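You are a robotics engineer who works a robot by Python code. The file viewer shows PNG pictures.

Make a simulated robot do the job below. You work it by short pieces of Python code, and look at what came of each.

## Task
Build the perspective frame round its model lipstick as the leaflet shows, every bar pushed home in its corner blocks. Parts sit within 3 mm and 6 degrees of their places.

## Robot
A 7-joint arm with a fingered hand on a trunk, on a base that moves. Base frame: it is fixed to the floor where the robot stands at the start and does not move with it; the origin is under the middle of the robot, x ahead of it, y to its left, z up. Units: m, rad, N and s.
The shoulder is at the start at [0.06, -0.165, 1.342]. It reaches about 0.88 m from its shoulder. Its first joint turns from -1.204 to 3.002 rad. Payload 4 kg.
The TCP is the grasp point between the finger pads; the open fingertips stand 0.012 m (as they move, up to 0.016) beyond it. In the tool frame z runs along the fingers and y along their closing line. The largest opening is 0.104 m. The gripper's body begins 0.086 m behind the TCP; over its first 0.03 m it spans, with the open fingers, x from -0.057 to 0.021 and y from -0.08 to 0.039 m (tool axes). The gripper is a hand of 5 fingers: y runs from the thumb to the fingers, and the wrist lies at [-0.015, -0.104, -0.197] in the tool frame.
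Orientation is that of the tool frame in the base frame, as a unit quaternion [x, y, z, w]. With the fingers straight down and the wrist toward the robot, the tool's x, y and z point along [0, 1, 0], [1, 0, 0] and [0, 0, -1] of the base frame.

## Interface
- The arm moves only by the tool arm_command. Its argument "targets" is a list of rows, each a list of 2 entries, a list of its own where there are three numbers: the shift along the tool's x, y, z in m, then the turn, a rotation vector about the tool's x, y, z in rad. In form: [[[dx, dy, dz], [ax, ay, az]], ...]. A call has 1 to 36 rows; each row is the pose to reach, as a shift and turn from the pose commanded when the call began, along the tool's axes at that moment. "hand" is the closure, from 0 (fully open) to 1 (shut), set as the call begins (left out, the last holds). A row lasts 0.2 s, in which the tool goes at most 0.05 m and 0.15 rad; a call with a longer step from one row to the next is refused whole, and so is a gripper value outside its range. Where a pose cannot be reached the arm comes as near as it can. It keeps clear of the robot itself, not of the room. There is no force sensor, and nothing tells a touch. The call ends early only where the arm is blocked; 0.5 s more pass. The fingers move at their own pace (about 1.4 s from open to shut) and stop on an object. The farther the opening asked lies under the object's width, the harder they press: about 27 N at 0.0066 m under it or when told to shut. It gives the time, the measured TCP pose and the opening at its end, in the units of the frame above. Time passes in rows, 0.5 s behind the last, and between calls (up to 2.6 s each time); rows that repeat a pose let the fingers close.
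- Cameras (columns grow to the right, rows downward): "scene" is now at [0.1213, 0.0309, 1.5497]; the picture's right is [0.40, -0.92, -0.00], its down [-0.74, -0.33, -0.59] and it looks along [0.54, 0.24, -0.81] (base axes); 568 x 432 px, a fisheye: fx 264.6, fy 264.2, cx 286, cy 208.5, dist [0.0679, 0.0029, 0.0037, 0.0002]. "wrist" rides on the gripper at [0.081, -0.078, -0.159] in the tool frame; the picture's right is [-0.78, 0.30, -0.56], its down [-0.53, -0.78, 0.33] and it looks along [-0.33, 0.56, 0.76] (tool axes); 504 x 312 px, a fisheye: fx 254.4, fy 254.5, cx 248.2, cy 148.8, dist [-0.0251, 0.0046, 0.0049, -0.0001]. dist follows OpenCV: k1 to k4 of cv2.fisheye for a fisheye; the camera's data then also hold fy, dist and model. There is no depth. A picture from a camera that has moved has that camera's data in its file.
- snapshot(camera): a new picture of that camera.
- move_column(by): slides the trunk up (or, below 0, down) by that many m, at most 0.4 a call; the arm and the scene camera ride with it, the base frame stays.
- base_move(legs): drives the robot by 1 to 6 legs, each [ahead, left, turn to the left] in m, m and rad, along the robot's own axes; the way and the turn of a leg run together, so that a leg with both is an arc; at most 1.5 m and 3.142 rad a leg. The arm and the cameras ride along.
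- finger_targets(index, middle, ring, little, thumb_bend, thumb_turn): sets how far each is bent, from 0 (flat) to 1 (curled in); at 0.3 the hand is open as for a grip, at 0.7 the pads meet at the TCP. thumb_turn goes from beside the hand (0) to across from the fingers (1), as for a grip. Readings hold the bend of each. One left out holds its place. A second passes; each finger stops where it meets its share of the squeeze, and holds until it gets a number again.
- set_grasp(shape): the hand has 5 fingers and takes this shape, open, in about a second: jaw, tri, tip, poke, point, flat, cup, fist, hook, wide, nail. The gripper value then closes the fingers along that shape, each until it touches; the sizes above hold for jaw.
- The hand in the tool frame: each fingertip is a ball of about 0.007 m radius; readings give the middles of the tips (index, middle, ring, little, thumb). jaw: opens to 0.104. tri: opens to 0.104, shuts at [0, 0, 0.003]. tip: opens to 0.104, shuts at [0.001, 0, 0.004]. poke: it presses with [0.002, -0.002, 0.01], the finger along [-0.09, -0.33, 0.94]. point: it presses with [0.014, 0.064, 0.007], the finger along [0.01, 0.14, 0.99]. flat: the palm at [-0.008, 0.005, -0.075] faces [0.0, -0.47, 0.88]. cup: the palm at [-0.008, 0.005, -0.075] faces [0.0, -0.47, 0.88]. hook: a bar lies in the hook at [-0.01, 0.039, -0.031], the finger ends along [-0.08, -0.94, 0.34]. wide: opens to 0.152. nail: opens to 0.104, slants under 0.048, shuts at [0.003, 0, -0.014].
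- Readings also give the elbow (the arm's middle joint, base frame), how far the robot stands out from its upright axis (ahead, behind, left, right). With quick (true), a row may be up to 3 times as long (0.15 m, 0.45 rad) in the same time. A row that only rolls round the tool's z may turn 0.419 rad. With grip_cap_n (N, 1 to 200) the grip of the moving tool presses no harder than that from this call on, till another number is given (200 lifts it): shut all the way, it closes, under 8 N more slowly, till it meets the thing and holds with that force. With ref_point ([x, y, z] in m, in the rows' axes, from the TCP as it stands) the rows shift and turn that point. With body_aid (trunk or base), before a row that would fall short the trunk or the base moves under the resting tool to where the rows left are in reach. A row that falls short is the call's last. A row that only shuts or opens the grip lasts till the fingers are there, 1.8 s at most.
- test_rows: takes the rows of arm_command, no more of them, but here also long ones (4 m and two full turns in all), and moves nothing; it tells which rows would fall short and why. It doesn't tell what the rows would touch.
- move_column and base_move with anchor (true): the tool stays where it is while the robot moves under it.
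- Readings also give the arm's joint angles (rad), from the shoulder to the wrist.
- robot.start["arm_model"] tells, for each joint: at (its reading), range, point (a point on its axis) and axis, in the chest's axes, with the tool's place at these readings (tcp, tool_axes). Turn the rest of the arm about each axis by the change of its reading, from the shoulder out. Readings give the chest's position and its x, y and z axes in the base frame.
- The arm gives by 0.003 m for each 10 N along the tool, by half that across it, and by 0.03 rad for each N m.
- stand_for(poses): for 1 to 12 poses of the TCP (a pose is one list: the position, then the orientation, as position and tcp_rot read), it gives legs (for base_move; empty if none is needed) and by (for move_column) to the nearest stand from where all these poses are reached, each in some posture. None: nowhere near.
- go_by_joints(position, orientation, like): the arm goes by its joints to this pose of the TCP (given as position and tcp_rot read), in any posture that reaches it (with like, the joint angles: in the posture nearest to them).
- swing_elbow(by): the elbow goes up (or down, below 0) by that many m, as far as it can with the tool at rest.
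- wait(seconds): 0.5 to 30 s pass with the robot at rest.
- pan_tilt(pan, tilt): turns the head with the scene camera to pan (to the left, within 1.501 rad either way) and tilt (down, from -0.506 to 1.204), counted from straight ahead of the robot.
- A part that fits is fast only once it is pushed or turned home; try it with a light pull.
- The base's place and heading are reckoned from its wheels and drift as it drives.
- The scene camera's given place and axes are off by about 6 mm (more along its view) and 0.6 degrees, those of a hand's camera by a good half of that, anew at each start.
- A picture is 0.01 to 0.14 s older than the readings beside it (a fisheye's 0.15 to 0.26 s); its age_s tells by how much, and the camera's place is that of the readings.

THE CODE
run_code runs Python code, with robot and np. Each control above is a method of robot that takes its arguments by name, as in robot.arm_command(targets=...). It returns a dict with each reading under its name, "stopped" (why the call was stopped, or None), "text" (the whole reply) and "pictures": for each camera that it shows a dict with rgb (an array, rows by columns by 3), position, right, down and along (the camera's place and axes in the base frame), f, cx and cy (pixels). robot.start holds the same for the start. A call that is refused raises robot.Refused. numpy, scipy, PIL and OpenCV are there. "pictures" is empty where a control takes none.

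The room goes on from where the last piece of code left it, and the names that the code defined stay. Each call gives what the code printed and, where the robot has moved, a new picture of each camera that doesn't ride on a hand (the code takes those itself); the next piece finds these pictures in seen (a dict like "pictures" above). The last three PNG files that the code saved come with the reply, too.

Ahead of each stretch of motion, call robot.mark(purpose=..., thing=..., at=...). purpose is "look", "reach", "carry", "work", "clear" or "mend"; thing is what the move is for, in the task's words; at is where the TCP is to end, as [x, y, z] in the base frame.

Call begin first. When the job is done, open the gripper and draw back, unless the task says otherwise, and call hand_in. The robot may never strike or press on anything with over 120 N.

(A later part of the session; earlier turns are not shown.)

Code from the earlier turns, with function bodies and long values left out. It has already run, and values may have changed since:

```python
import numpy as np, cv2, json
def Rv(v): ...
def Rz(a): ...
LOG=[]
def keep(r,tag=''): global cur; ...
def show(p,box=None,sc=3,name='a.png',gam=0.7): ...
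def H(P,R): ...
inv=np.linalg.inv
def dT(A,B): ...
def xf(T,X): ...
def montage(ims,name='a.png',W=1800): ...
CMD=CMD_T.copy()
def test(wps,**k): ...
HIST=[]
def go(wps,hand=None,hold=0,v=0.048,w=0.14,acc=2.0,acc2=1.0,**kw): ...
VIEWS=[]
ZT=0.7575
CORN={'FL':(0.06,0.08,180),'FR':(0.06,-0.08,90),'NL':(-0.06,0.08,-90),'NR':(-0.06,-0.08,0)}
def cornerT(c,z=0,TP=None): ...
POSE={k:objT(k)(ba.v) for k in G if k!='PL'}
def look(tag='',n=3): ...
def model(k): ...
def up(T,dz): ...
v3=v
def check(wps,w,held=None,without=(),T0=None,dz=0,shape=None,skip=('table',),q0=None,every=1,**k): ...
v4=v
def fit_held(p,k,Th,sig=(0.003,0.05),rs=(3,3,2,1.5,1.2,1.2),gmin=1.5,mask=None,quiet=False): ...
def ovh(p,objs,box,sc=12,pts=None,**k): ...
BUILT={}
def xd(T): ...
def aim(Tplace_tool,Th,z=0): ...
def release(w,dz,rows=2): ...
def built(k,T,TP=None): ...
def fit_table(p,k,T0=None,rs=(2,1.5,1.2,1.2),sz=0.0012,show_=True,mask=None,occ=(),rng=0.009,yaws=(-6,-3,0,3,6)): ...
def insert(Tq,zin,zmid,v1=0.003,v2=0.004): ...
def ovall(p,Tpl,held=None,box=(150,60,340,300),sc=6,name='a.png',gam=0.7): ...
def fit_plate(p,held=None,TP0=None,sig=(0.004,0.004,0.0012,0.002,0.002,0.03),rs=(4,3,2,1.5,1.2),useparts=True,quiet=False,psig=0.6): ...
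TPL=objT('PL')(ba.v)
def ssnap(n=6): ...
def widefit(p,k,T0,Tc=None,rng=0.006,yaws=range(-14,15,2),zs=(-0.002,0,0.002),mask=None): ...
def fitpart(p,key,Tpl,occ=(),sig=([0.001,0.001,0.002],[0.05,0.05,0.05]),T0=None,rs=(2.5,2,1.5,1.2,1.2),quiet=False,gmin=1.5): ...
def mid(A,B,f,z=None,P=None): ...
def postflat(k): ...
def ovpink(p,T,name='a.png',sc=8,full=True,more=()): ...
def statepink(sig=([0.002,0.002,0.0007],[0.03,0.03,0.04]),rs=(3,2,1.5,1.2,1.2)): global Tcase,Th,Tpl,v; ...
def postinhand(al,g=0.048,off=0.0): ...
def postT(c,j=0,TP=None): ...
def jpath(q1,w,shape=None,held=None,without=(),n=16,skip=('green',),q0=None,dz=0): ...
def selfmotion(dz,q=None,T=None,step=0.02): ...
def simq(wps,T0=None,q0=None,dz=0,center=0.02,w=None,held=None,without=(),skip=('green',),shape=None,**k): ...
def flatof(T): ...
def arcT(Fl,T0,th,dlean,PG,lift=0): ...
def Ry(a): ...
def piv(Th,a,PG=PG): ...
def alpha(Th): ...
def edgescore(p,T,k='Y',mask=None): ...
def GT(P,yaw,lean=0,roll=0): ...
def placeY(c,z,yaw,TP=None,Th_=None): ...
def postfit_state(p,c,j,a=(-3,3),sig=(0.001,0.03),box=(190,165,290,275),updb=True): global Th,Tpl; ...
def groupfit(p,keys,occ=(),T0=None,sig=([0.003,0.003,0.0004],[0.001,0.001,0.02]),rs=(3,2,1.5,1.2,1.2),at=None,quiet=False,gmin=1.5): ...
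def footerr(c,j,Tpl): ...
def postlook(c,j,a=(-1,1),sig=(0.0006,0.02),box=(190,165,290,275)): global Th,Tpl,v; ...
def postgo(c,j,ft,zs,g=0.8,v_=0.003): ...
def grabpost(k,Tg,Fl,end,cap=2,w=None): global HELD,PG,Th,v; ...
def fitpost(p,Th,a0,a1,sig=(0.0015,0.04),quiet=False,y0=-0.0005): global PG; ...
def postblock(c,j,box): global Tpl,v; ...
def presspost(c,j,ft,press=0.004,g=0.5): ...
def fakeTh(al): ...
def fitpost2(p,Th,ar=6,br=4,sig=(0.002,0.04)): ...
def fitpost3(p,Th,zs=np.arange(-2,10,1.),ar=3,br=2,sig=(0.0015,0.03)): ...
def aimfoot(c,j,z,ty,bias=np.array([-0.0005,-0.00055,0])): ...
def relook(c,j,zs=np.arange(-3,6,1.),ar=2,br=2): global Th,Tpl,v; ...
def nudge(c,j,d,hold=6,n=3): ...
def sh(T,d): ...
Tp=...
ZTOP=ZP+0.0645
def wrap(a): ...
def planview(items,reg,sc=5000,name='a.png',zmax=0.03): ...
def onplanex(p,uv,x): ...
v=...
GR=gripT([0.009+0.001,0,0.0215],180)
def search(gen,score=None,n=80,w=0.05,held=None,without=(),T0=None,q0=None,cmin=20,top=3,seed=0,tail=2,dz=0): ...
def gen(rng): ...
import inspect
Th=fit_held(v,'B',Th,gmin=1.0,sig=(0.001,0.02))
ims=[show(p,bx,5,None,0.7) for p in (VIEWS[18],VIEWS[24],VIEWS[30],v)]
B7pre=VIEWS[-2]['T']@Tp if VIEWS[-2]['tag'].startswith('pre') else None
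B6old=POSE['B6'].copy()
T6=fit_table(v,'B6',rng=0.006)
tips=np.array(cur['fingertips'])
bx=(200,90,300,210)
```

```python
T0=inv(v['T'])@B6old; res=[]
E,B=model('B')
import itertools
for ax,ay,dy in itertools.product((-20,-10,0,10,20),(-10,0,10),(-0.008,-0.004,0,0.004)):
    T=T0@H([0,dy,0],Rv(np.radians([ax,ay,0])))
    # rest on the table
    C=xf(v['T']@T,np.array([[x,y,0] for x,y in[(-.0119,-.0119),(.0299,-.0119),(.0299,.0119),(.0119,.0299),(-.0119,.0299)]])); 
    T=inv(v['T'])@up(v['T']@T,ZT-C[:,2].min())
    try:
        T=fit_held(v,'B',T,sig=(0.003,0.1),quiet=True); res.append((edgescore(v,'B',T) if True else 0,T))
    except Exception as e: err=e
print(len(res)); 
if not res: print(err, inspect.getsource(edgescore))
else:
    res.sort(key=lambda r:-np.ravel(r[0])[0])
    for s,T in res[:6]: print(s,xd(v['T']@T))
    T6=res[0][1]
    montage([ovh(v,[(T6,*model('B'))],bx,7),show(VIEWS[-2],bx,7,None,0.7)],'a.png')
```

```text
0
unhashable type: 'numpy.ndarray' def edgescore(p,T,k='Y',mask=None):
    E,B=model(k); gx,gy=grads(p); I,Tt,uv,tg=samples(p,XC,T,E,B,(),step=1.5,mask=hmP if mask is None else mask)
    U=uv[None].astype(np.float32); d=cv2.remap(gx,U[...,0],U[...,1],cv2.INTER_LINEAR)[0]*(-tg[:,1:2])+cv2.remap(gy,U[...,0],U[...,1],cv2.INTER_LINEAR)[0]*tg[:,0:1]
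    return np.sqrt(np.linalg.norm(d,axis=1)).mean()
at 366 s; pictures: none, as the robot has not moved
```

```python
res=[]
for ax,ay,dy in itertools.product((-20,-10,0,10,20),(-10,0,10),(-0.008,-0.004,0,0.004)):
    T=T0@H([0,dy,0],Rv(np.radians([ax,ay,0])))
    C=xf(v['T']@T,np.array([[x,y,0] for x,y in[(-.0119,-.0119),(.0299,-.0119),(.0299,.0119),(.0119,.0299),(-.0119,.0299)]])); 
    T=inv(v['T'])@up(v['T']@T,ZT-C[:,2].min())
    try:
        T=fit_held(v,'B',T,sig=(0.003,0.1),quiet=True); res.append((edgescore(v,T,'B'),T))
    except Exception as e: err=e
res.sort(key=lambda r:-r[0])
for s,T in res[:6]: print(round(s,2),xd(v['T']@T).round(1).tolist())
T6=res[0][1]
montage([ovh(v,[(T6,*model('B'))],bx,7),show(VIEWS[-2],bx,7,None,0.7)],'a.png')
```

```text
4.92 [579.5, 41.6, 761.4, 17.4, 0.9, 4.6]
4.43 [579.5, 39.7, 762.4, 4.2, 0.2, 3.2]
4.42 [579.3, 40.3, 761.8, 8.0, 1.0, 2.8]
4.34 [585.0, 41.1, 763.4, 17.5, -11.7, 2.6]
4.33 [585.2, 42.3, 762.6, 18.0, -11.6, 2.6]
4.3 [583.8, 42.1, 769.5, -21.3, -11.9, -1.3]
at 366 s; pictures: a.png
```

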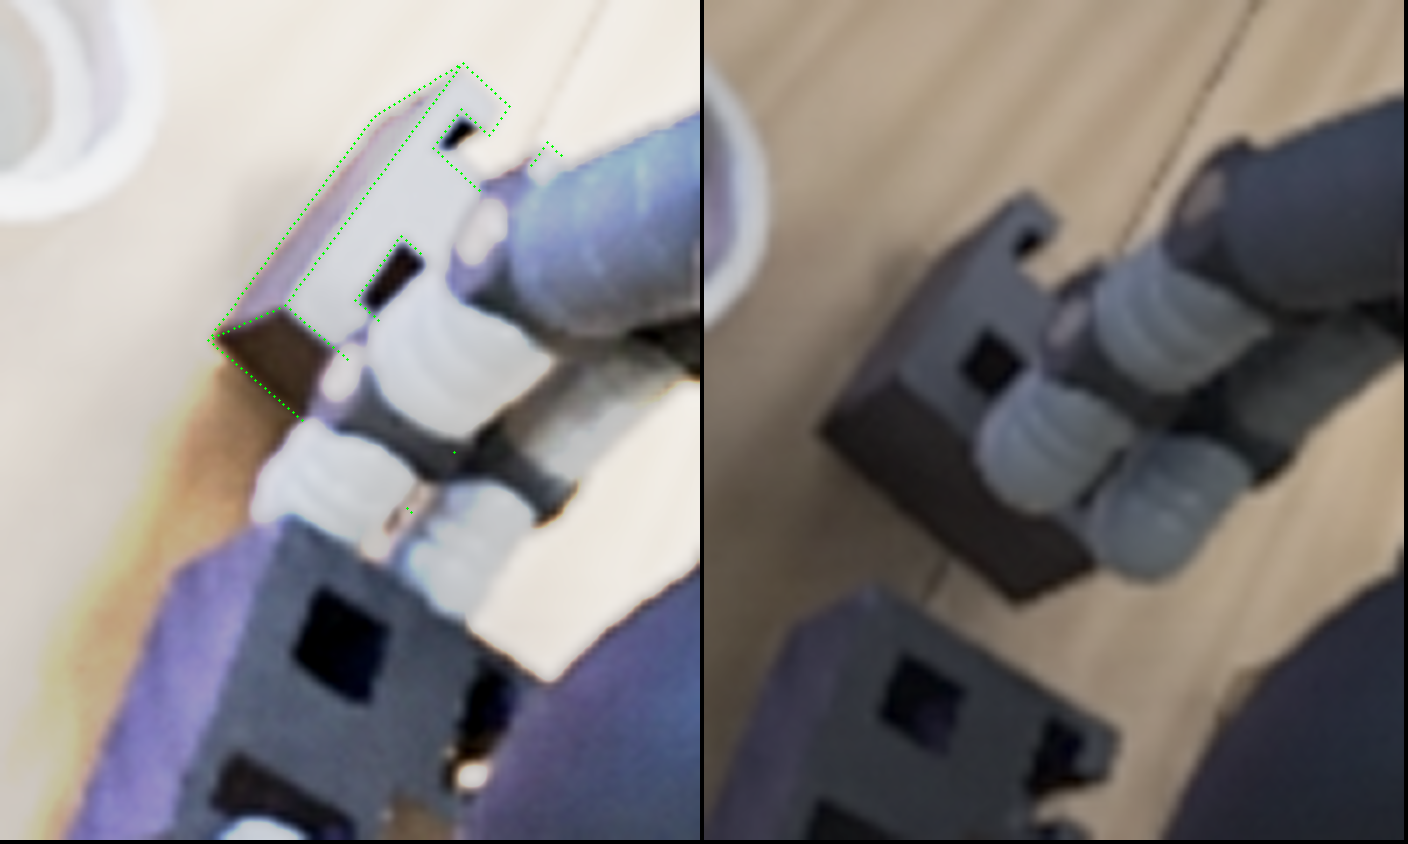

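```python
POSE['B6']=B6old
Th0=Th.copy()
T1=CMD.copy(); T1[:3,3]+=[0.001,-0.001,0.008]
T2=CMD.copy(); T2[:3,3]+=[0.002,-0.006,0.016]
robot.mark(purpose='carry',thing='first top corner block',at=T2[:3,3].tolist())
go([T1,T2],v=0.005,acc=0.5,acc2=1,hold=2)
print(cur['fingertips'])
v=look('lift B7',n=5); Th=fit_held(v,'B',Th,gmin=1.0,sig=(0.002,0.06)); print(xd(Th@GR), xd(v['T']@Th))
a=ovh(v,[(Th,*model('B'))],(170,105,300,255),6)
T6=fit_table(v,'B6',rng=0.008,show_=False); print('B6 now',xd(v['T']@T6))
montage([ovh(v,[(Th,*model('B')),(T6,*model('B'))],(170,105,300,255),6),show(v,(170,105,300,255),6,None,0.7)],'a.png')
```

```text
t 368.0 P [0.6026, -0.0219, 0.7963] yaw 101.8 z [-0.004  0.004 -1.   ] w 0.0293 q [-0.834, 0.564, 0.677, 1.674, 1.566, -1.302, -1.707] elb [0.3418, -0.1845, 1.0987] chest z 1.3003  
   meas-cmd mm [-1.8 -0.   0.3] deg [0.02 0.06 0.21]
[[0.0082, 0.0219, 0.0032], [-0.0095, 0.022, 0.0018], [-0.025, -0.0049, -0.0651], [-0.0369, -0.0054, -0.07], [-0.0001, -0.0231, 0.0021]]
B in hand moved mm [ 0.4  0.4 -0.5] deg [0.47 0.31 1.31] sd [0.37 0.44 0.64] [0.54 0.58 0.32] [(186, 187, 0.16)]
[ 1.49 -3.83  2.98  0.91  0.31 -0.91] [ 5.9935e+02 -1.7720e+01  7.7092e+02 -8.4000e-01 -2.7000e-01 -7.7330e+01]
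B6 moved [-1.3 -0.3  0.2  0.   0.   7.5] sd [0.13 0.56 0.59] [(128, 130, 0.18)]
B6 now [5.8114e+02 4.2110e+01 7.5701e+02 0.0000e+00 6.0000e-02 9.6000e+00]
at 368 s; pictures: scene, a.png
```

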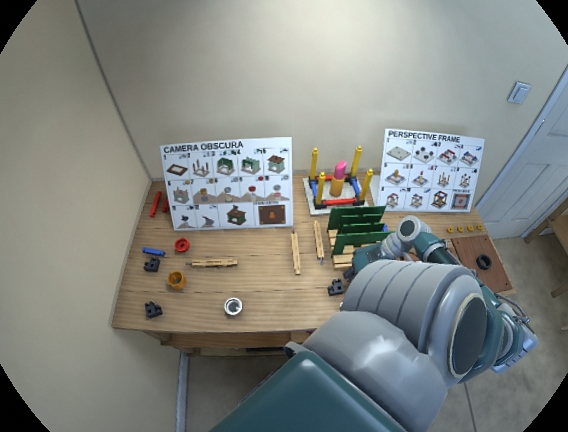

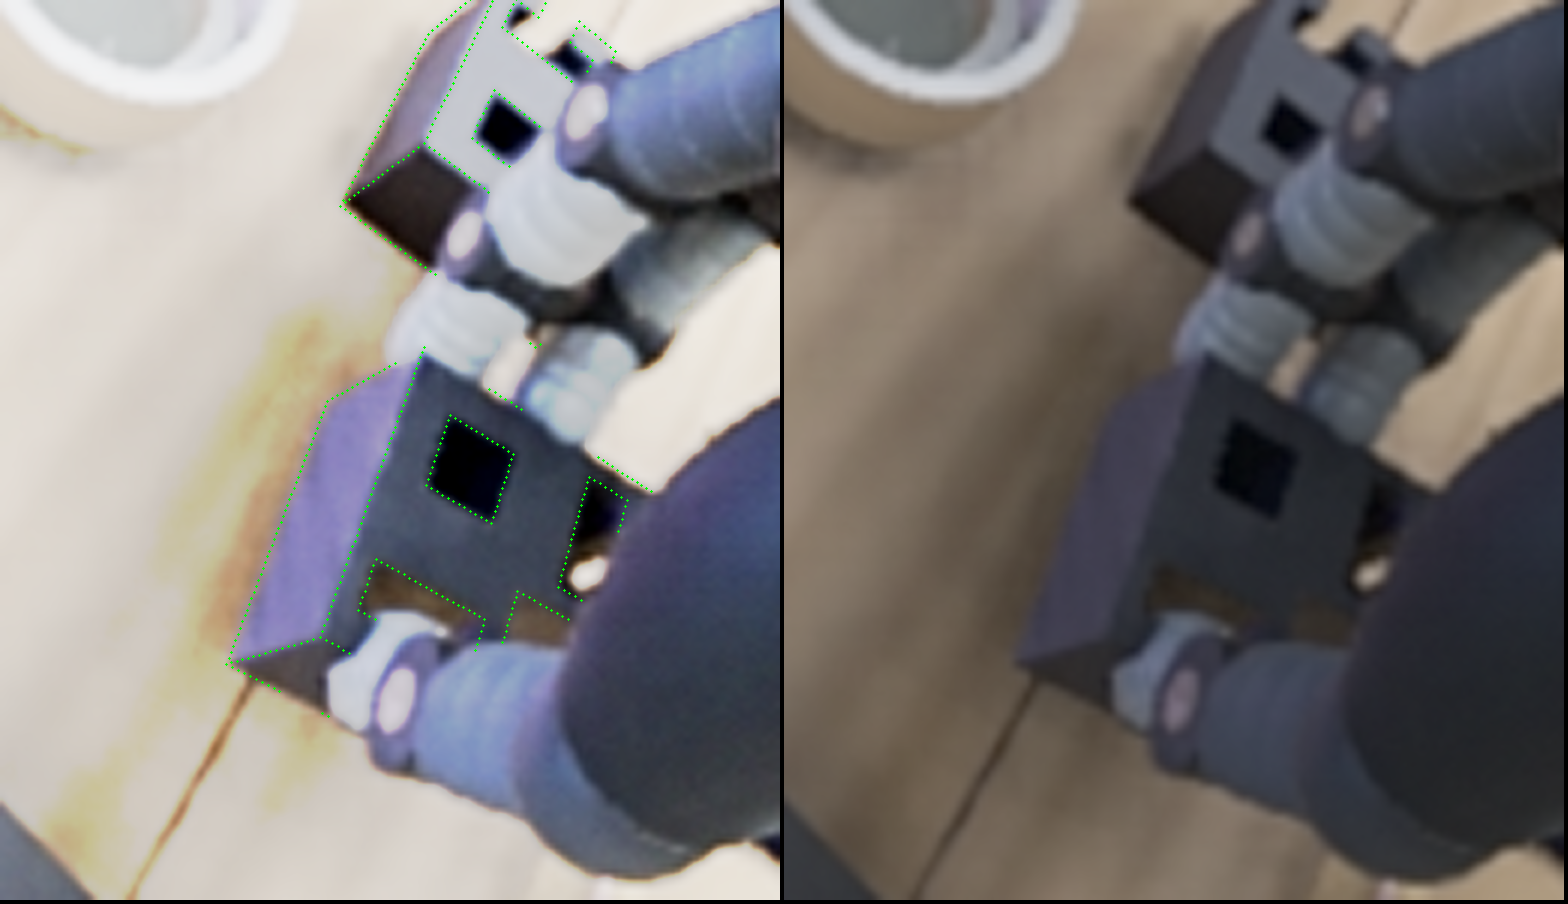

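```python
POSE['B6']=v['T']@T6
hov=cornerT('FL',ZTOP+0.022)@inv(Th); A=CMD.copy()
wp=[up(A,0.045),mid(A,hov,0.15,P=[0.615,0.04,0.92]),mid(A,hov,0.6,P=[0.76,0.11,0.985]),mid(A,hov,0.95,P=[0.93,0.105,0.992]),(up(hov,0.006),0.03),(hov,0.006)]
print(xd(hov)); test(wp); check(wp,0.04,held=('B',Th),without=('B7',))
```

```text
[1.00155e+03 1.02480e+02 9.77100e+02 1.19150e+02 1.33810e+02 7.50000e-01]
19 rows: ok
0:16 mirror/tip | 1:22 rack/held | 2:35 pan3/curled | 3:35 pan3/curled | 4:35 pan3/held | 5:26 pan3/held | 6:34 green/held | 7:47 green/held | 8:61 green/held | 9:71 green/held | 10:57 YNLb/held | 11:27 YNLb/held | 12:23 YNLb/held | 13:27 YNLb/held | 14:38 YFLb/held | 15:19 YFLb/held | 16:13 YFLb/held | 17:10 YFLb/held | 18:9 YFLb/held | joint margin 0.29 [ 0.35  0.92  0.14  1.22  0.58 -1.16  0.32]
at 368 s; pictures: scene
```

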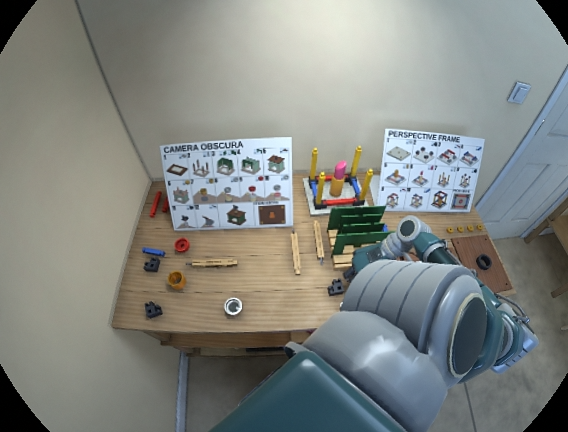

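```python
robot.mark(purpose='carry',thing='first top corner block to the far-left post',at=(cornerT('FL',ZTOP)@inv(Th))[:3,3].tolist())
go(wp,hold=1)
print(cur['fingertips'])
v=look('over FL top',n=5); Th=fit_held(v,'B',Th,gmin=1.0,sig=(0.002,0.04)); Tpl=fit_plate(v,('B',Th))
print('block in its place frame',xd(inv(cornerT('FL',ZTOP,Tpl))@Th))
ovall(v,Tpl,('B',Th),box=(110,105,300,275),sc=6); show(v,name='b.png',sc=2)
```

```text
t 372.9 P [0.9988, 0.1026, 0.9773] yaw 7.0 z [ 0.016 -0.003 -1.   ] w 0.0272 q [0.321, 0.927, 0.145, 1.26, 0.593, -1.168, 0.337] elb [0.5981, -0.0433, 1.115] chest z 1.3005  
   meas-cmd mm [-2.8  0.1  0.2] deg [0.   0.03 0.34]
[[0.0079, 0.0221, 0.004], [-0.008, 0.0222, 0.0032], [-0.0252, -0.0042, -0.0658], [-0.0369, -0.0054, -0.07], [0.0009, -0.0218, 0.0024]]
B in hand moved mm [-0.3 -0.1 -0.9] deg [ 0.08  0.27 -1.99] sd [0.26 0.22 0.44] [0.31 0.34 0.26] [(180, 188, 0.18)]
plate moved mm [-1.4 -0.4  0.8] deg [0.07 0.14 0.07] sd [0.07 0.11 0.27] tex 149 0.13 [(116, 130, 0.16), (92, 107, 0.33), (48, 71, 0.25), (105, 108, 0.37), (20, 20, 0.22), (117, 119, 0.29), (53, 53, 0.47), (118, 118, 0.21), (45, 92, 0.56), (91, 96, 0.17), (134, 139, 0.29), None, (73, 79, 0.3)]
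block in its place frame [ 1.72 -1.46 19.5   0.05  0.44 -1.78]
at 373 s; pictures: scene, a.png, b.png
```

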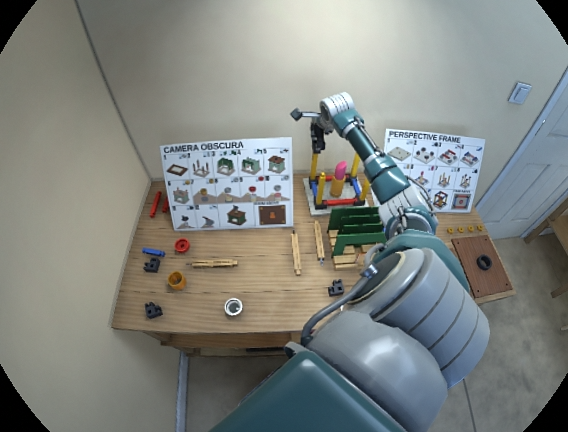

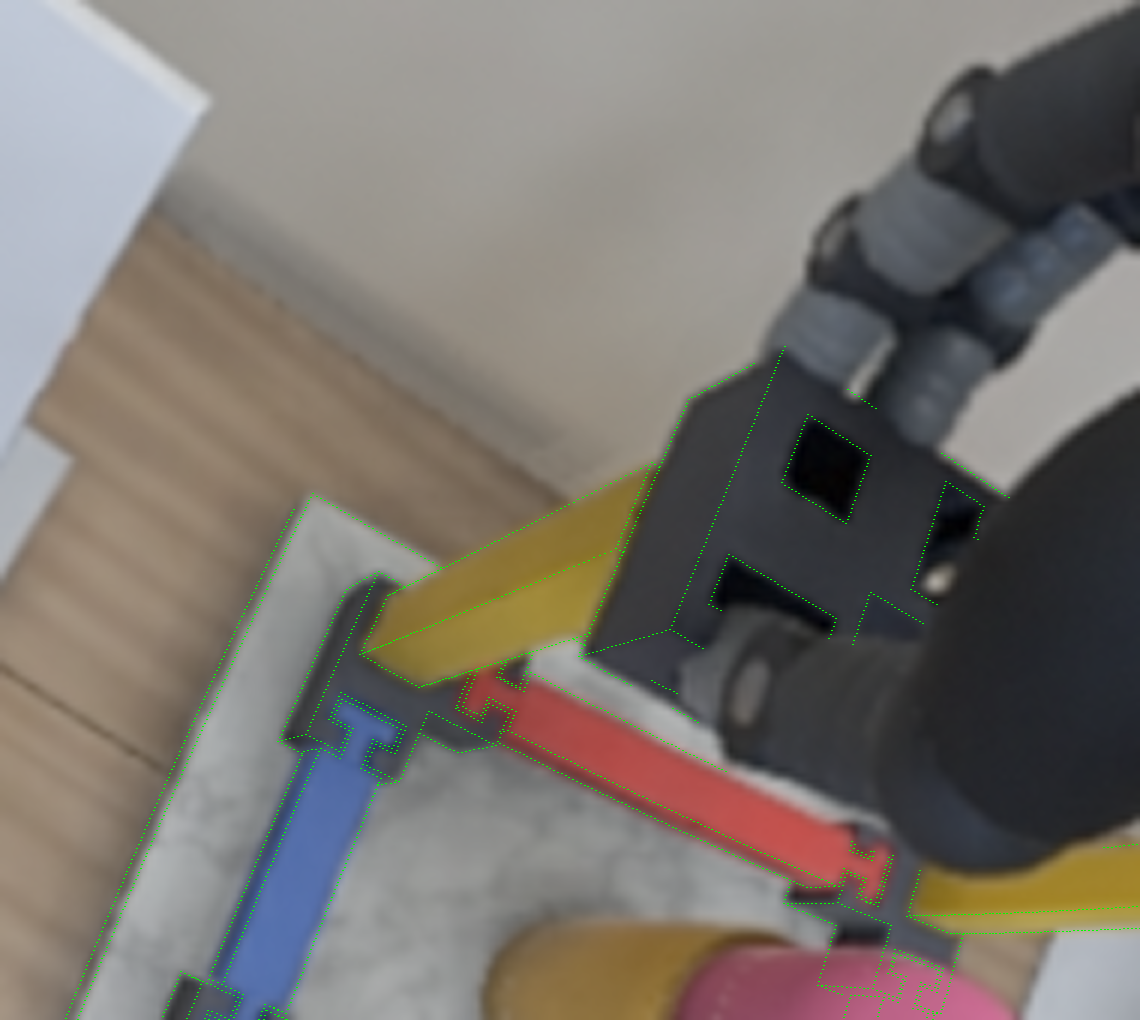

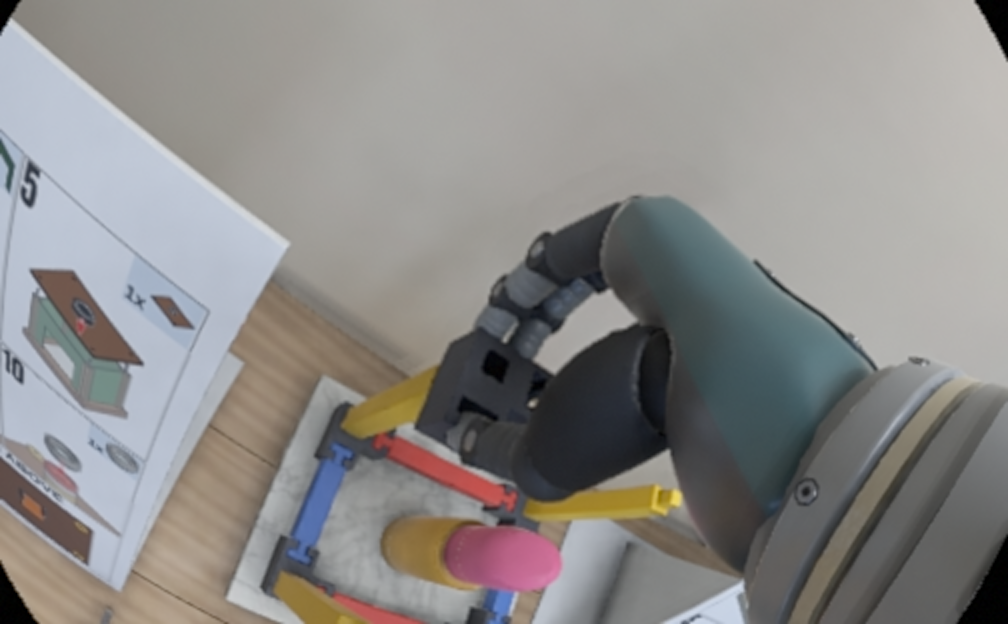

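```python
def topT(c,TP=None):
    P=xf(BUILT['Y'+c],np.array([[0,0,0.0645]]))[0]
    return (TPL if TP is None else TP)@H([P[0],P[1],ZTOP],Rz(CORN[c][2]))
def stop(c,sig=(0.0007,0.02),box=(150,125,290,255),tag=''):
    global v,Th,Tpl
    v=look(tag or 'top '+c,n=5); Th=fit_held(v,'B',Th,gmin=1.0,sig=sig); Tpl=fit_plate(v,('B',Th))
    Ty=fitpart(v,'Y'+c,Tpl,[(Th,model('B')[1])],sig=([0.0003,0.0003,0.0002],[0.03,0.03,0.03]))
    Tq=topT(c,Tpl); e=xd(inv(Tq)@Th); print('>> block in its place frame',e,' by arm',xd(inv(topT(c))@v['T']@Th)[:3],' post top',(xf(inv(Tq)@Ty,np.array([[0,0,0.0645]]))[0]*1e3).round(2))
    ovall(v,Tpl,('B',Th),box=box,sc=7); return e
print(xd(inv(topT('FL',Tpl))@Th), xd(inv(topT('FL'))@v['T']@Th))
go([aim(topT('FL',Tpl),Th,0.0145)],v=0.003,w=0.02,acc=0.5,acc2=0.5,hold=1)
e=stop('FL')
```

```text
[ 2.34 -1.57 19.5   0.05  0.44 -1.78] [ 3.38e+00 -1.03e+00  2.03e+01 -2.00e-02  2.90e-01 -1.70e+00]
t 373.8 P [1.001, 0.1023, 0.9711] yaw 8.3 z [ 0.004  0.002 -1.   ] w 0.0272 q [0.342, 0.929, 0.134, 1.222, 0.62, -1.157, 0.29] elb [0.5997, -0.0424, 1.118] chest z 1.3005  
   meas-cmd mm [-3.3  1.3 -1. ] deg [ 0.27  0.26 -0.14]
B in hand moved mm [-0.1  0.2  0. ] deg [0.2  0.19 0.27] sd [0.22 0.19 0.36] [0.31 0.34 0.25] [(170, 186, 0.17)]
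plate moved mm [-0.5  0.6 -0.9] deg [0.13 0.13 0.41] sd [0.07 0.11 0.27] tex 156 0.13 [(117, 132, 0.14), (96, 108, 0.35), (48, 72, 0.23), (102, 109, 0.25), (13, 13, 0.46), (122, 123, 0.36), (52, 53, 0.47), (118, 118, 0.18), (39, 90, 0.43), (93, 101, 0.16), (145, 147, 0.25), None, (73, 78, 0.33)]
YFL vs BUILT [ 0.44  0.22  0.09 -0.27  0.28 -0.64] sd [0.13 0.15 0.19] [0.16 0.12 0.91] [(103, 108, 0.14)]
>> block in its place frame [ 0.58  0.46 16.68  0.1  -0.12 -0.53]  by arm [ 1.26 -0.17 15.79]  post top [-0.51  0.76  0.19]
at 374 s; pictures: scene, a.png
```

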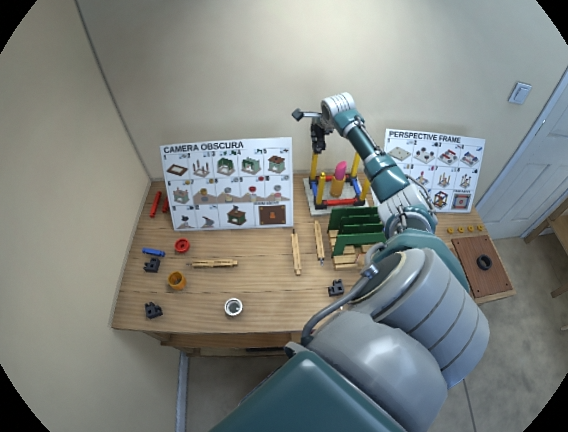

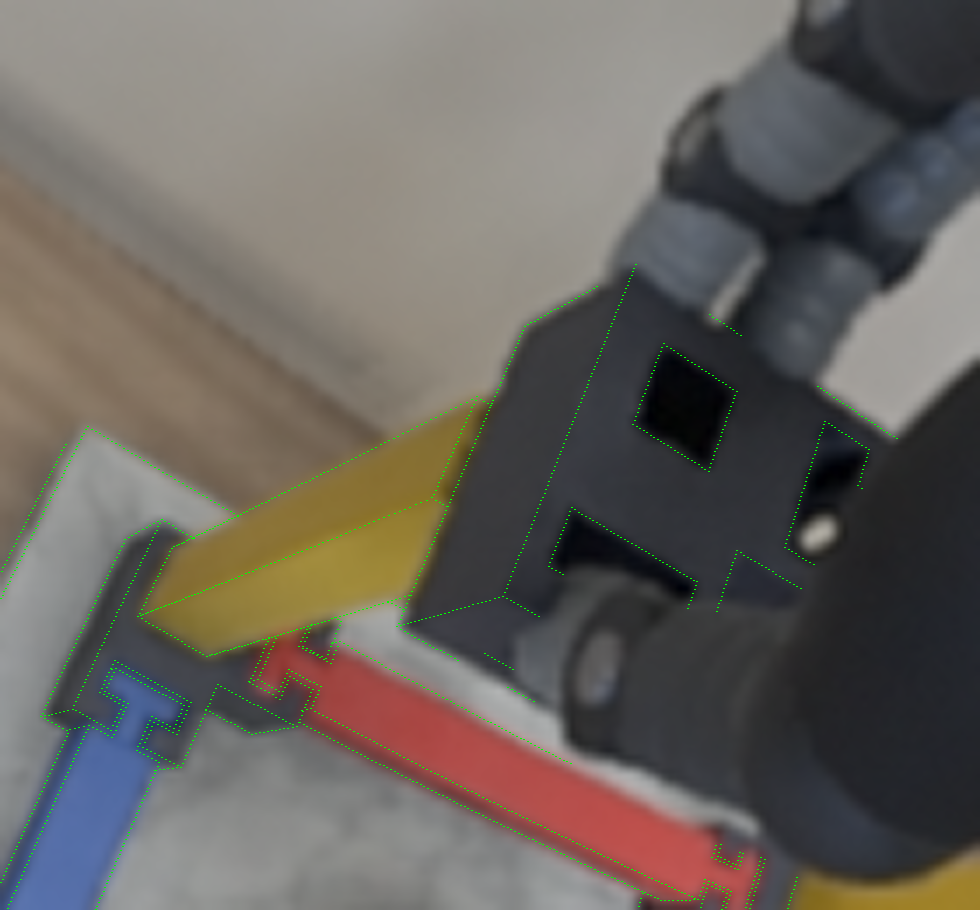

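```python
robot.mark(purpose='work',thing='press the corner block onto the far-left post',at=aim(topT('FL',Tpl),Th,0)[:3,3].tolist())
Tq=topT('FL',Tpl)@H([-0.0002,0.0004,0],np.eye(3))
insert(Tq,0.0135,0.008,v1=0.002,v2=0.003); e=stop('FL')
```

```text
t 375.1 P [1.0021, 0.1017, 0.9632] yaw 8.8 z [ 0.013 -0.    -1.   ] w 0.0268 q [0.333, 0.92, 0.134, 1.21, 0.62, -1.127, 0.278] elb [0.597, -0.0373, 1.1143] chest z 1.3005  
   meas-cmd mm [-3.   0.6 -0.2] deg [ 0.03 -0.13 -0.18]
B in hand moved mm [-0.1  0.1 -0.1] deg [0.03 0.04 0.14] sd [0.22 0.18 0.36] [0.3  0.33 0.26] [(182, 187, 0.17)]
plate moved mm [-0.8  0.2 -0.8] deg [0.06 0.12 0.03] sd [0.07 0.11 0.27] tex 159 0.14 [(115, 130, 0.22), (94, 114, 0.25), (43, 74, 0.32), (106, 114, 0.24), (6, 6, 0.46), (123, 127, 0.31), (37, 41, 0.42), (125, 126, 0.21), (32, 83, 0.47), (85, 95, 0.23), (151, 153, 0.25), None, (60, 72, 0.19)]
YFL vs BUILT [ 0.08 -0.15 -0.01  0.35 -0.23  0.58] sd [0.12 0.18 0.19] [0.22 0.12 0.91] [(99, 109, 0.15)]
>> block in its place frame [-0.43  1.08  7.87  0.22  0.37  0.52]  by arm [0.08 1.06 7.07]  post top [ 0.55 -0.19  0.09]
at 375 s; pictures: scene, a.png
```

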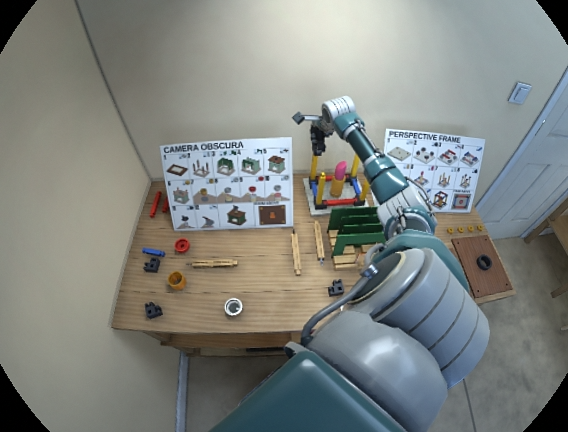

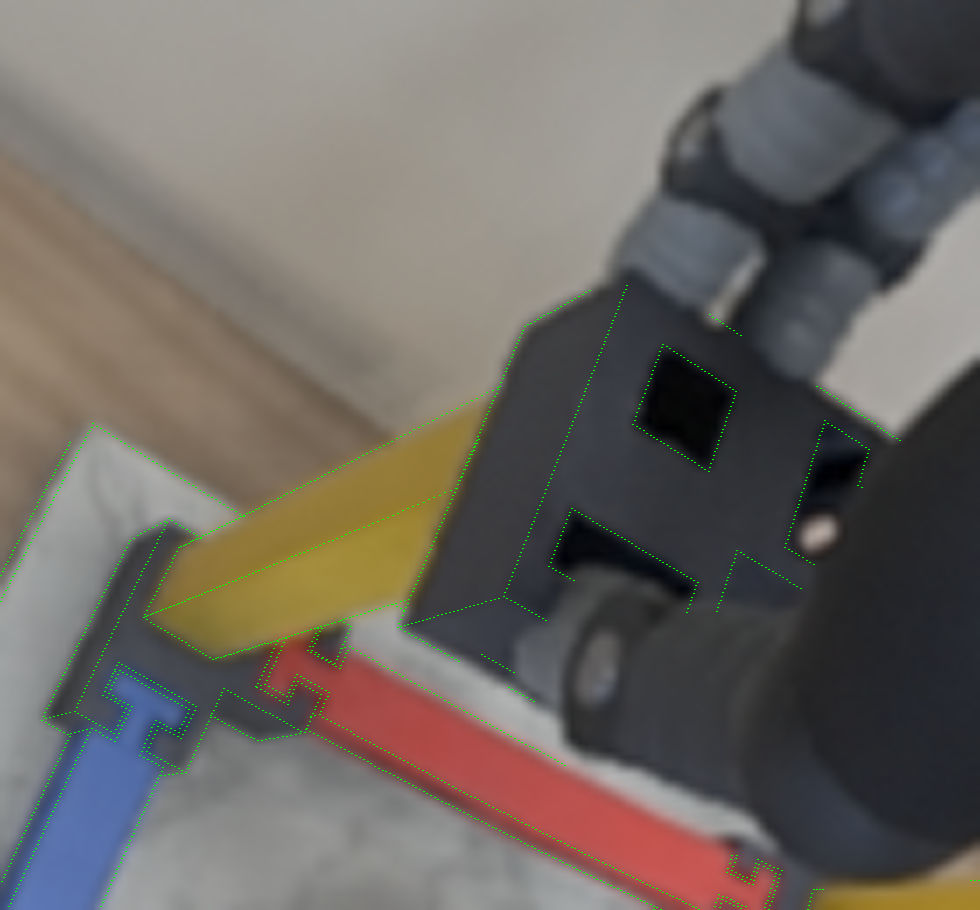

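```python
Tq=topT('FL',Tpl)@H([0.0,0.0005,0],Rz(0.2))
go([aim(Tq,Th,-0.003)],v=0.004,acc=0.5,acc2=0.5,hold=1); e=stop('FL',sig=(0.001,0.03))
```

```text
t 376.7 P [1.0035, 0.1026, 0.9581] yaw 8.8 z [ 0.007  0.002 -1.   ] w 0.0267 q [0.349, 0.911, 0.124, 1.182, 0.62, -1.115, 0.267] elb [0.5986, -0.0345, 1.1116] chest z 1.3005  
   meas-cmd mm [-1.2  1.   5.5] deg [-0.   -0.19  0.14]
B in hand moved mm [-0.1  0.   0. ] deg [0.03 0.18 2.25] sd [0.26 0.2  0.39] [0.31 0.37 0.26] [(178, 187, 0.16)]
plate moved mm [-0.2  0.3 -0.3] deg [0.02 0.17 0.04] sd [0.07 0.11 0.28] tex 158 0.13 [(115, 130, 0.2), (94, 115, 0.24), (45, 73, 0.26), (108, 116, 0.24), (3, 3, 0.24), (121, 123, 0.31), (40, 40, 0.38), (130, 131, 0.24), (31, 83, 0.47), (90, 93, 0.22), (140, 144, 0.2), None, (66, 72, 0.27)]
YFL vs BUILT [-0.1   0.08  0.    0.06 -0.29  1.12] sd [0.19 0.24 0.2 ] [0.3  0.24 1.  ] [(94, 97, 0.13)]
>> block in its place frame [-0.58  0.05  1.82 -0.    0.27  2.74]  by arm [-0.73 -0.21  1.35]  post top [-0.01 -0.42  0.1 ]
at 377 s; pictures: scene, a.png
```

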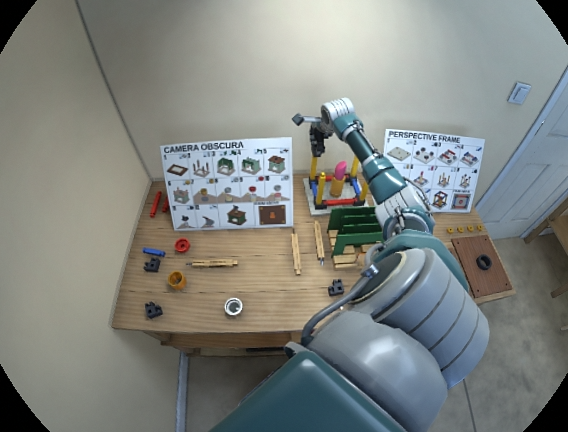

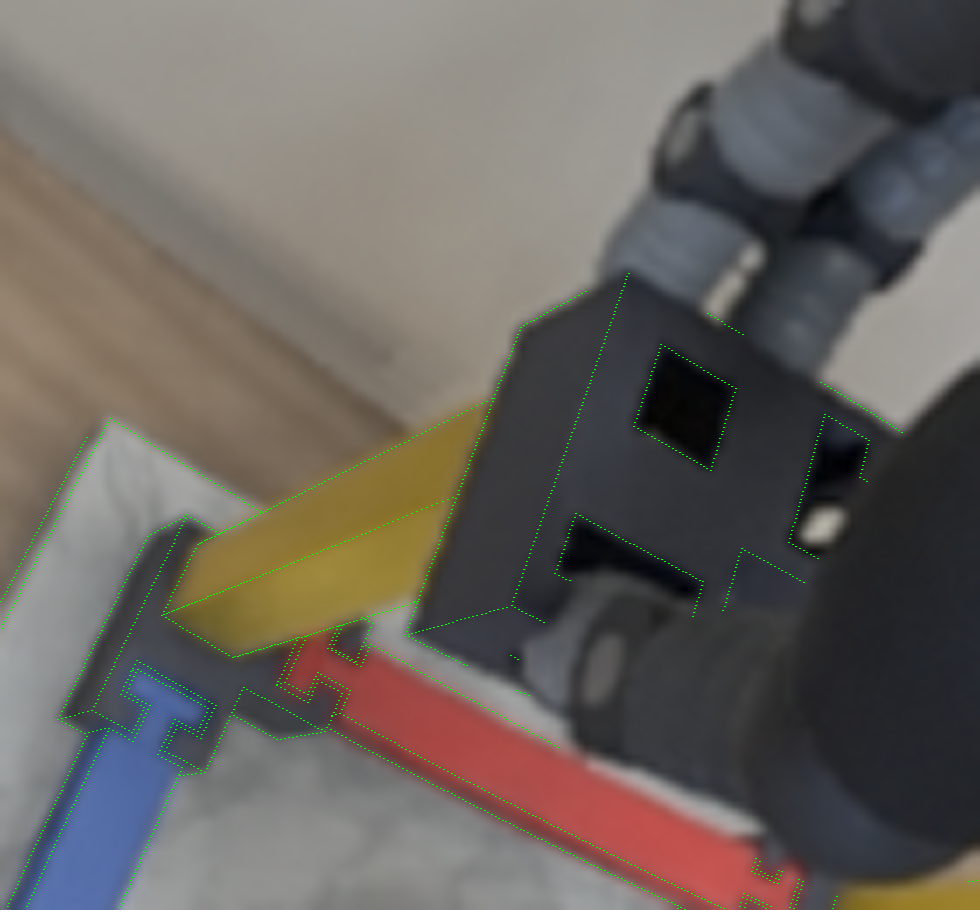

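```python
Tq=topT('FL',Tpl); Tb=CMD@Th   # commanded block pose
Tn=Tb@H([0.0004,0,0.004],Rz(-2.4))@inv(Th)
go([Tn],v=0.003,w=0.03,acc=0.5,acc2=0.5,hold=1); e=stop('FL',sig=(0.001,0.03))
```

```text
t 377.7 P [1.0019, 0.102, 0.9583] yaw 6.1 z [ 0.004 -0.001 -1.   ] w 0.0267 q [0.347, 0.904, 0.122, 1.201, 0.576, -1.141, 0.332] elb [0.5998, -0.0345, 1.1093] chest z 1.3017  
   meas-cmd mm [-2.3  0.3  1.7] deg [-0.17 -0.04 -0.15]
B in hand moved mm [ 0.1 -0.2 -0. ] deg [ 0.01 -0.06 -0.27] sd [0.25 0.2  0.4 ] [0.3  0.35 0.25] [(181, 190, 0.15)]
plate moved mm [ 0.5 -0.2 -0.5] deg [0.   0.09 0.07] sd [0.07 0.12 0.28] tex 162 0.11 [(116, 132, 0.25), (87, 114, 0.27), (45, 67, 0.29), (113, 117, 0.32), (19, 19, 0.29), (90, 94, 0.45), (46, 48, 0.19), (127, 129, 0.26), (41, 95, 0.48), (80, 90, 0.13), (106, 110, 0.16), None, (66, 71, 0.21)]
YFL vs BUILT [-0.06  0.05  0.   -0.04 -0.19 -0.18] sd [0.2  0.23 0.2 ] [0.29 0.25 0.96] [(87, 96, 0.1)]
>> block in its place frame [ 0.25 -0.41  2.09  0.16 -0.04 -0.26]  by arm [-0.41 -0.3   1.51]  post top [-0.09 -0.27  0.1 ]
at 378 s; pictures: scene, a.png
```

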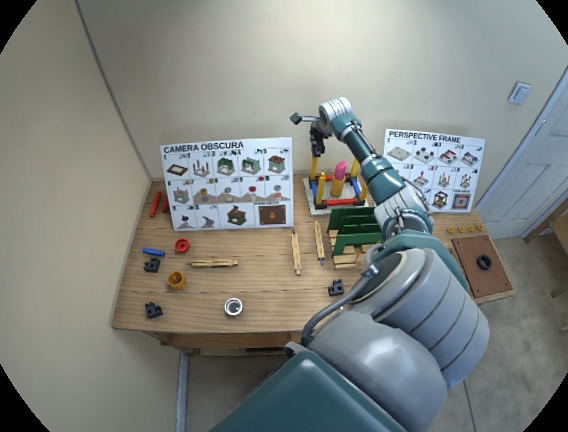

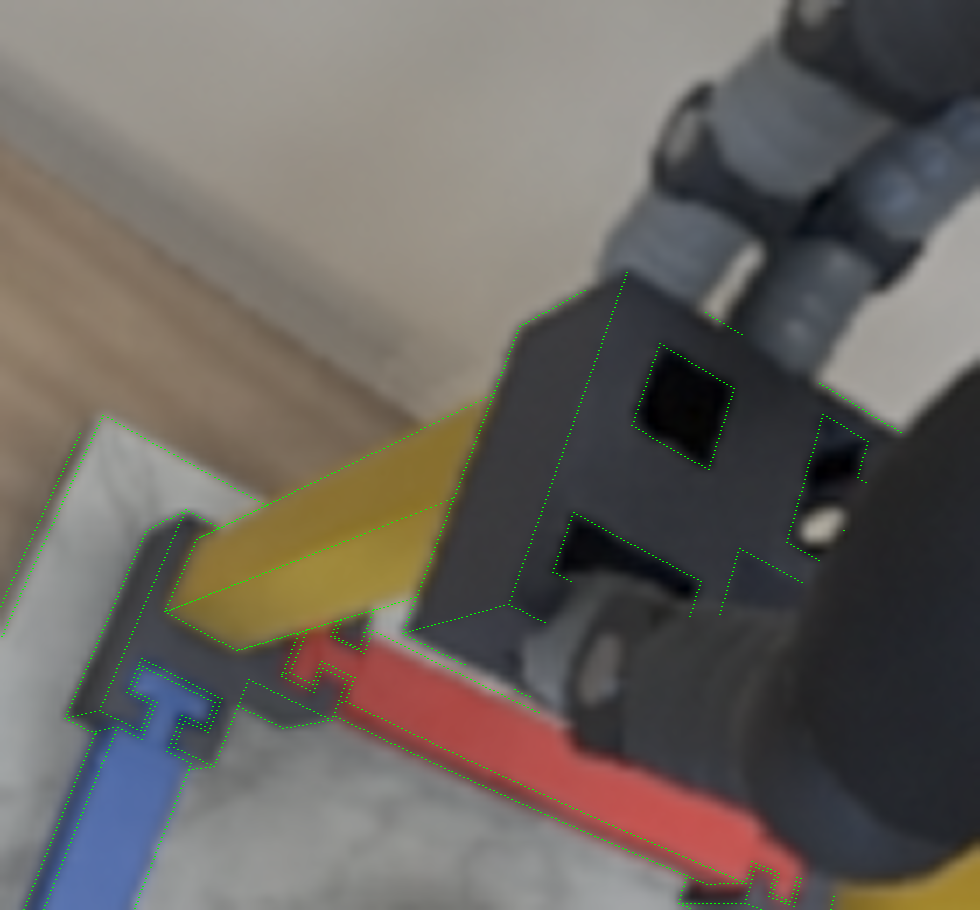

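```python
robot.mark(purpose='clear',thing='far-left top corner block',at=up(CMD,0.04)[:3,3].tolist())
built('BTFL',inv(Tpl)@topT('FL',Tpl)@H([0,0,0.001],np.eye(3)))
release(0.056,0.002); HELD=None
v=look('released FL',n=5); Tpl=fit_plate(v,None)
Tb=fitpart(v,'BTFL',Tpl,sig=([0.002,0.002,0.002],[0.03,0.03,0.06])); Ty=fitpart(v,'YFL',Tpl,sig=([0.0003,0.0003,0.0002],[0.03,0.03,0.03]))
print(xd(inv(topT('FL',Tpl))@Tb))
ovall(v,Tpl,None,box=(150,125,290,255),sc=7)
```

```text
t 379.8 P [1.0016, 0.1016, 0.9587] yaw 6.1 z [ 0.003 -0.003 -1.   ] w 0.0585 q [0.344, 0.906, 0.124, 1.208, 0.576, -1.145, 0.333] elb [0.6003, -0.0367, 1.1115] chest z 1.3015  
   meas-cmd mm [-2.6 -0.1  0.1] deg [-0.26  0.04 -0.15]
plate moved mm [ 0.7  0.  -0.2] deg [ 0.11 -0.    0.08] sd [0.07 0.11 0.28] tex 144 0.11 [(117, 133, 0.21), (77, 114, 0.28), (30, 45, 0.41), (112, 117, 0.29), (20, 20, 0.24), (22, 51, 0.65), (52, 52, 0.5), (128, 129, 0.22), (46, 95, 0.52), (28, 98, 0.74), (89, 93, 0.29), None, (66, 72, 0.14), (38, 216, 0.65)]
BTFL vs BUILT [-0.34  0.85  0.46  0.32 -0.63 -2.19] sd [0.64 0.6  1.38] [0.81 1.14 0.67] [(78, 239, 0.39)]
YFL vs BUILT [-0.02  0.   -0.   -1.07 -0.2  -0.22] sd [0.28 0.28 0.2 ] [0.34 0.34 1.46] [(48, 99, 0.46)]
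[-0.34  0.85  1.46  0.32 -0.63 -2.19]
at 380 s; pictures: scene, a.png
```

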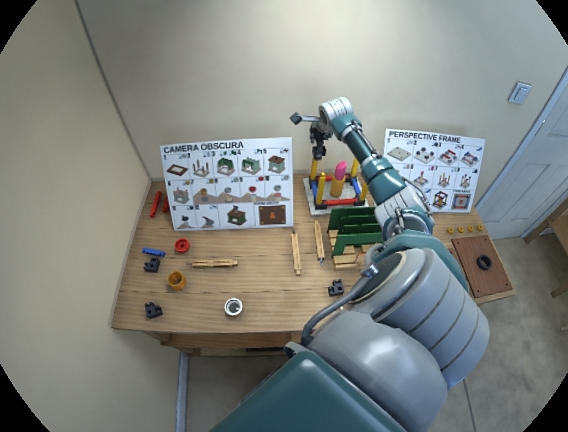

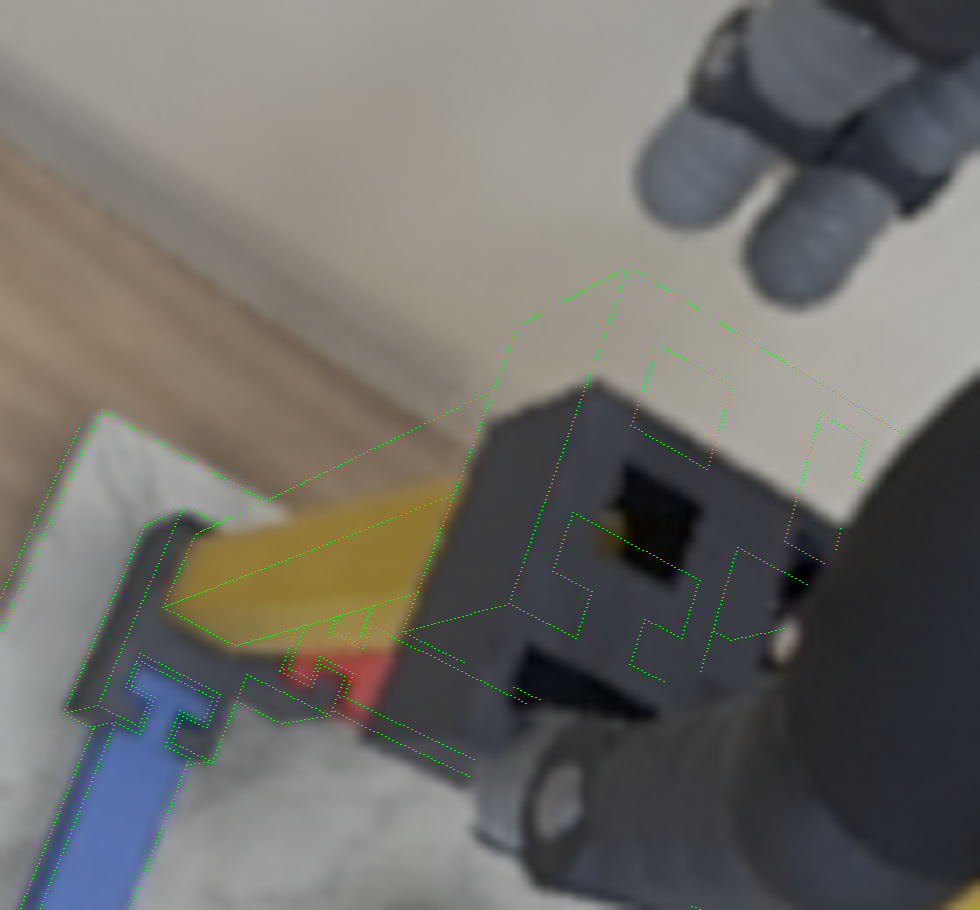

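```python
print(cur['fingertips'],cur['bend'])
T=widefit(v,'B',Th@H([0.012,0,0],np.eye(3)),rng=0.006,yaws=range(-8,9,2),zs=(-0.002,0,0.002))
Tb=fit_held(v,'B',T,gmin=1.0,sig=(0.003,0.08))
print('block in place frame',xd(inv(topT('FL',Tpl))@Tb))
tips=np.array(cur['fingertips']); print('tips in block frame',(xf(inv(Tb),tips)*1000).round(1)[[0,1,4]])
print('before',(xf(inv(Th),np.array(VIEWS[-2]['rd']['fingertips']))*1000).round(1)[[0,1,4]])
a=ovh(v,[(Tb,*model('B'))],(170,145,290,265),7)
s=ssnap() if False else robot.snapshot(camera='scene')['pictures']['scene']
b=cv2.resize(s['rgb'][105:215,285:385],None,fx=7.6,fy=7.6,interpolation=cv2.INTER_CUBIC)
montage([a,b],'a.png'); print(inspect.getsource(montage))
```

```text
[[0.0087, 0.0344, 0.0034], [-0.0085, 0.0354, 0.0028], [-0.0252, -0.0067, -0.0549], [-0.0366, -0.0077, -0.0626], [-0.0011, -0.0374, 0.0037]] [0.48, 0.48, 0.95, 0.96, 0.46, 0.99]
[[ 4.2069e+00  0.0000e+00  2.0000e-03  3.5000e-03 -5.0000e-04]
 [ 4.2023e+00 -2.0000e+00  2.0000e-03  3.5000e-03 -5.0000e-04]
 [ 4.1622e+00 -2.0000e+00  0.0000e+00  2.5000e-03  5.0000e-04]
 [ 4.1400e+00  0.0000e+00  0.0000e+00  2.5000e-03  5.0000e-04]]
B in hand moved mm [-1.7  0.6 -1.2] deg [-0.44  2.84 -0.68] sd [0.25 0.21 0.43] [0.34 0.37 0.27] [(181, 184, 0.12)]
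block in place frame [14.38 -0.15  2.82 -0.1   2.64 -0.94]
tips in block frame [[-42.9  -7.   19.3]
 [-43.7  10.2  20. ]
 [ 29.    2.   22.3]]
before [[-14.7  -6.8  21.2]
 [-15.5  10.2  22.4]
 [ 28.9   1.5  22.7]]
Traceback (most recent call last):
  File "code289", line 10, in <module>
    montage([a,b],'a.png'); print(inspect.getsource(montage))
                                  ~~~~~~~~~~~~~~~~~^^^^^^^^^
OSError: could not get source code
at 380 s; pictures: a.png
```

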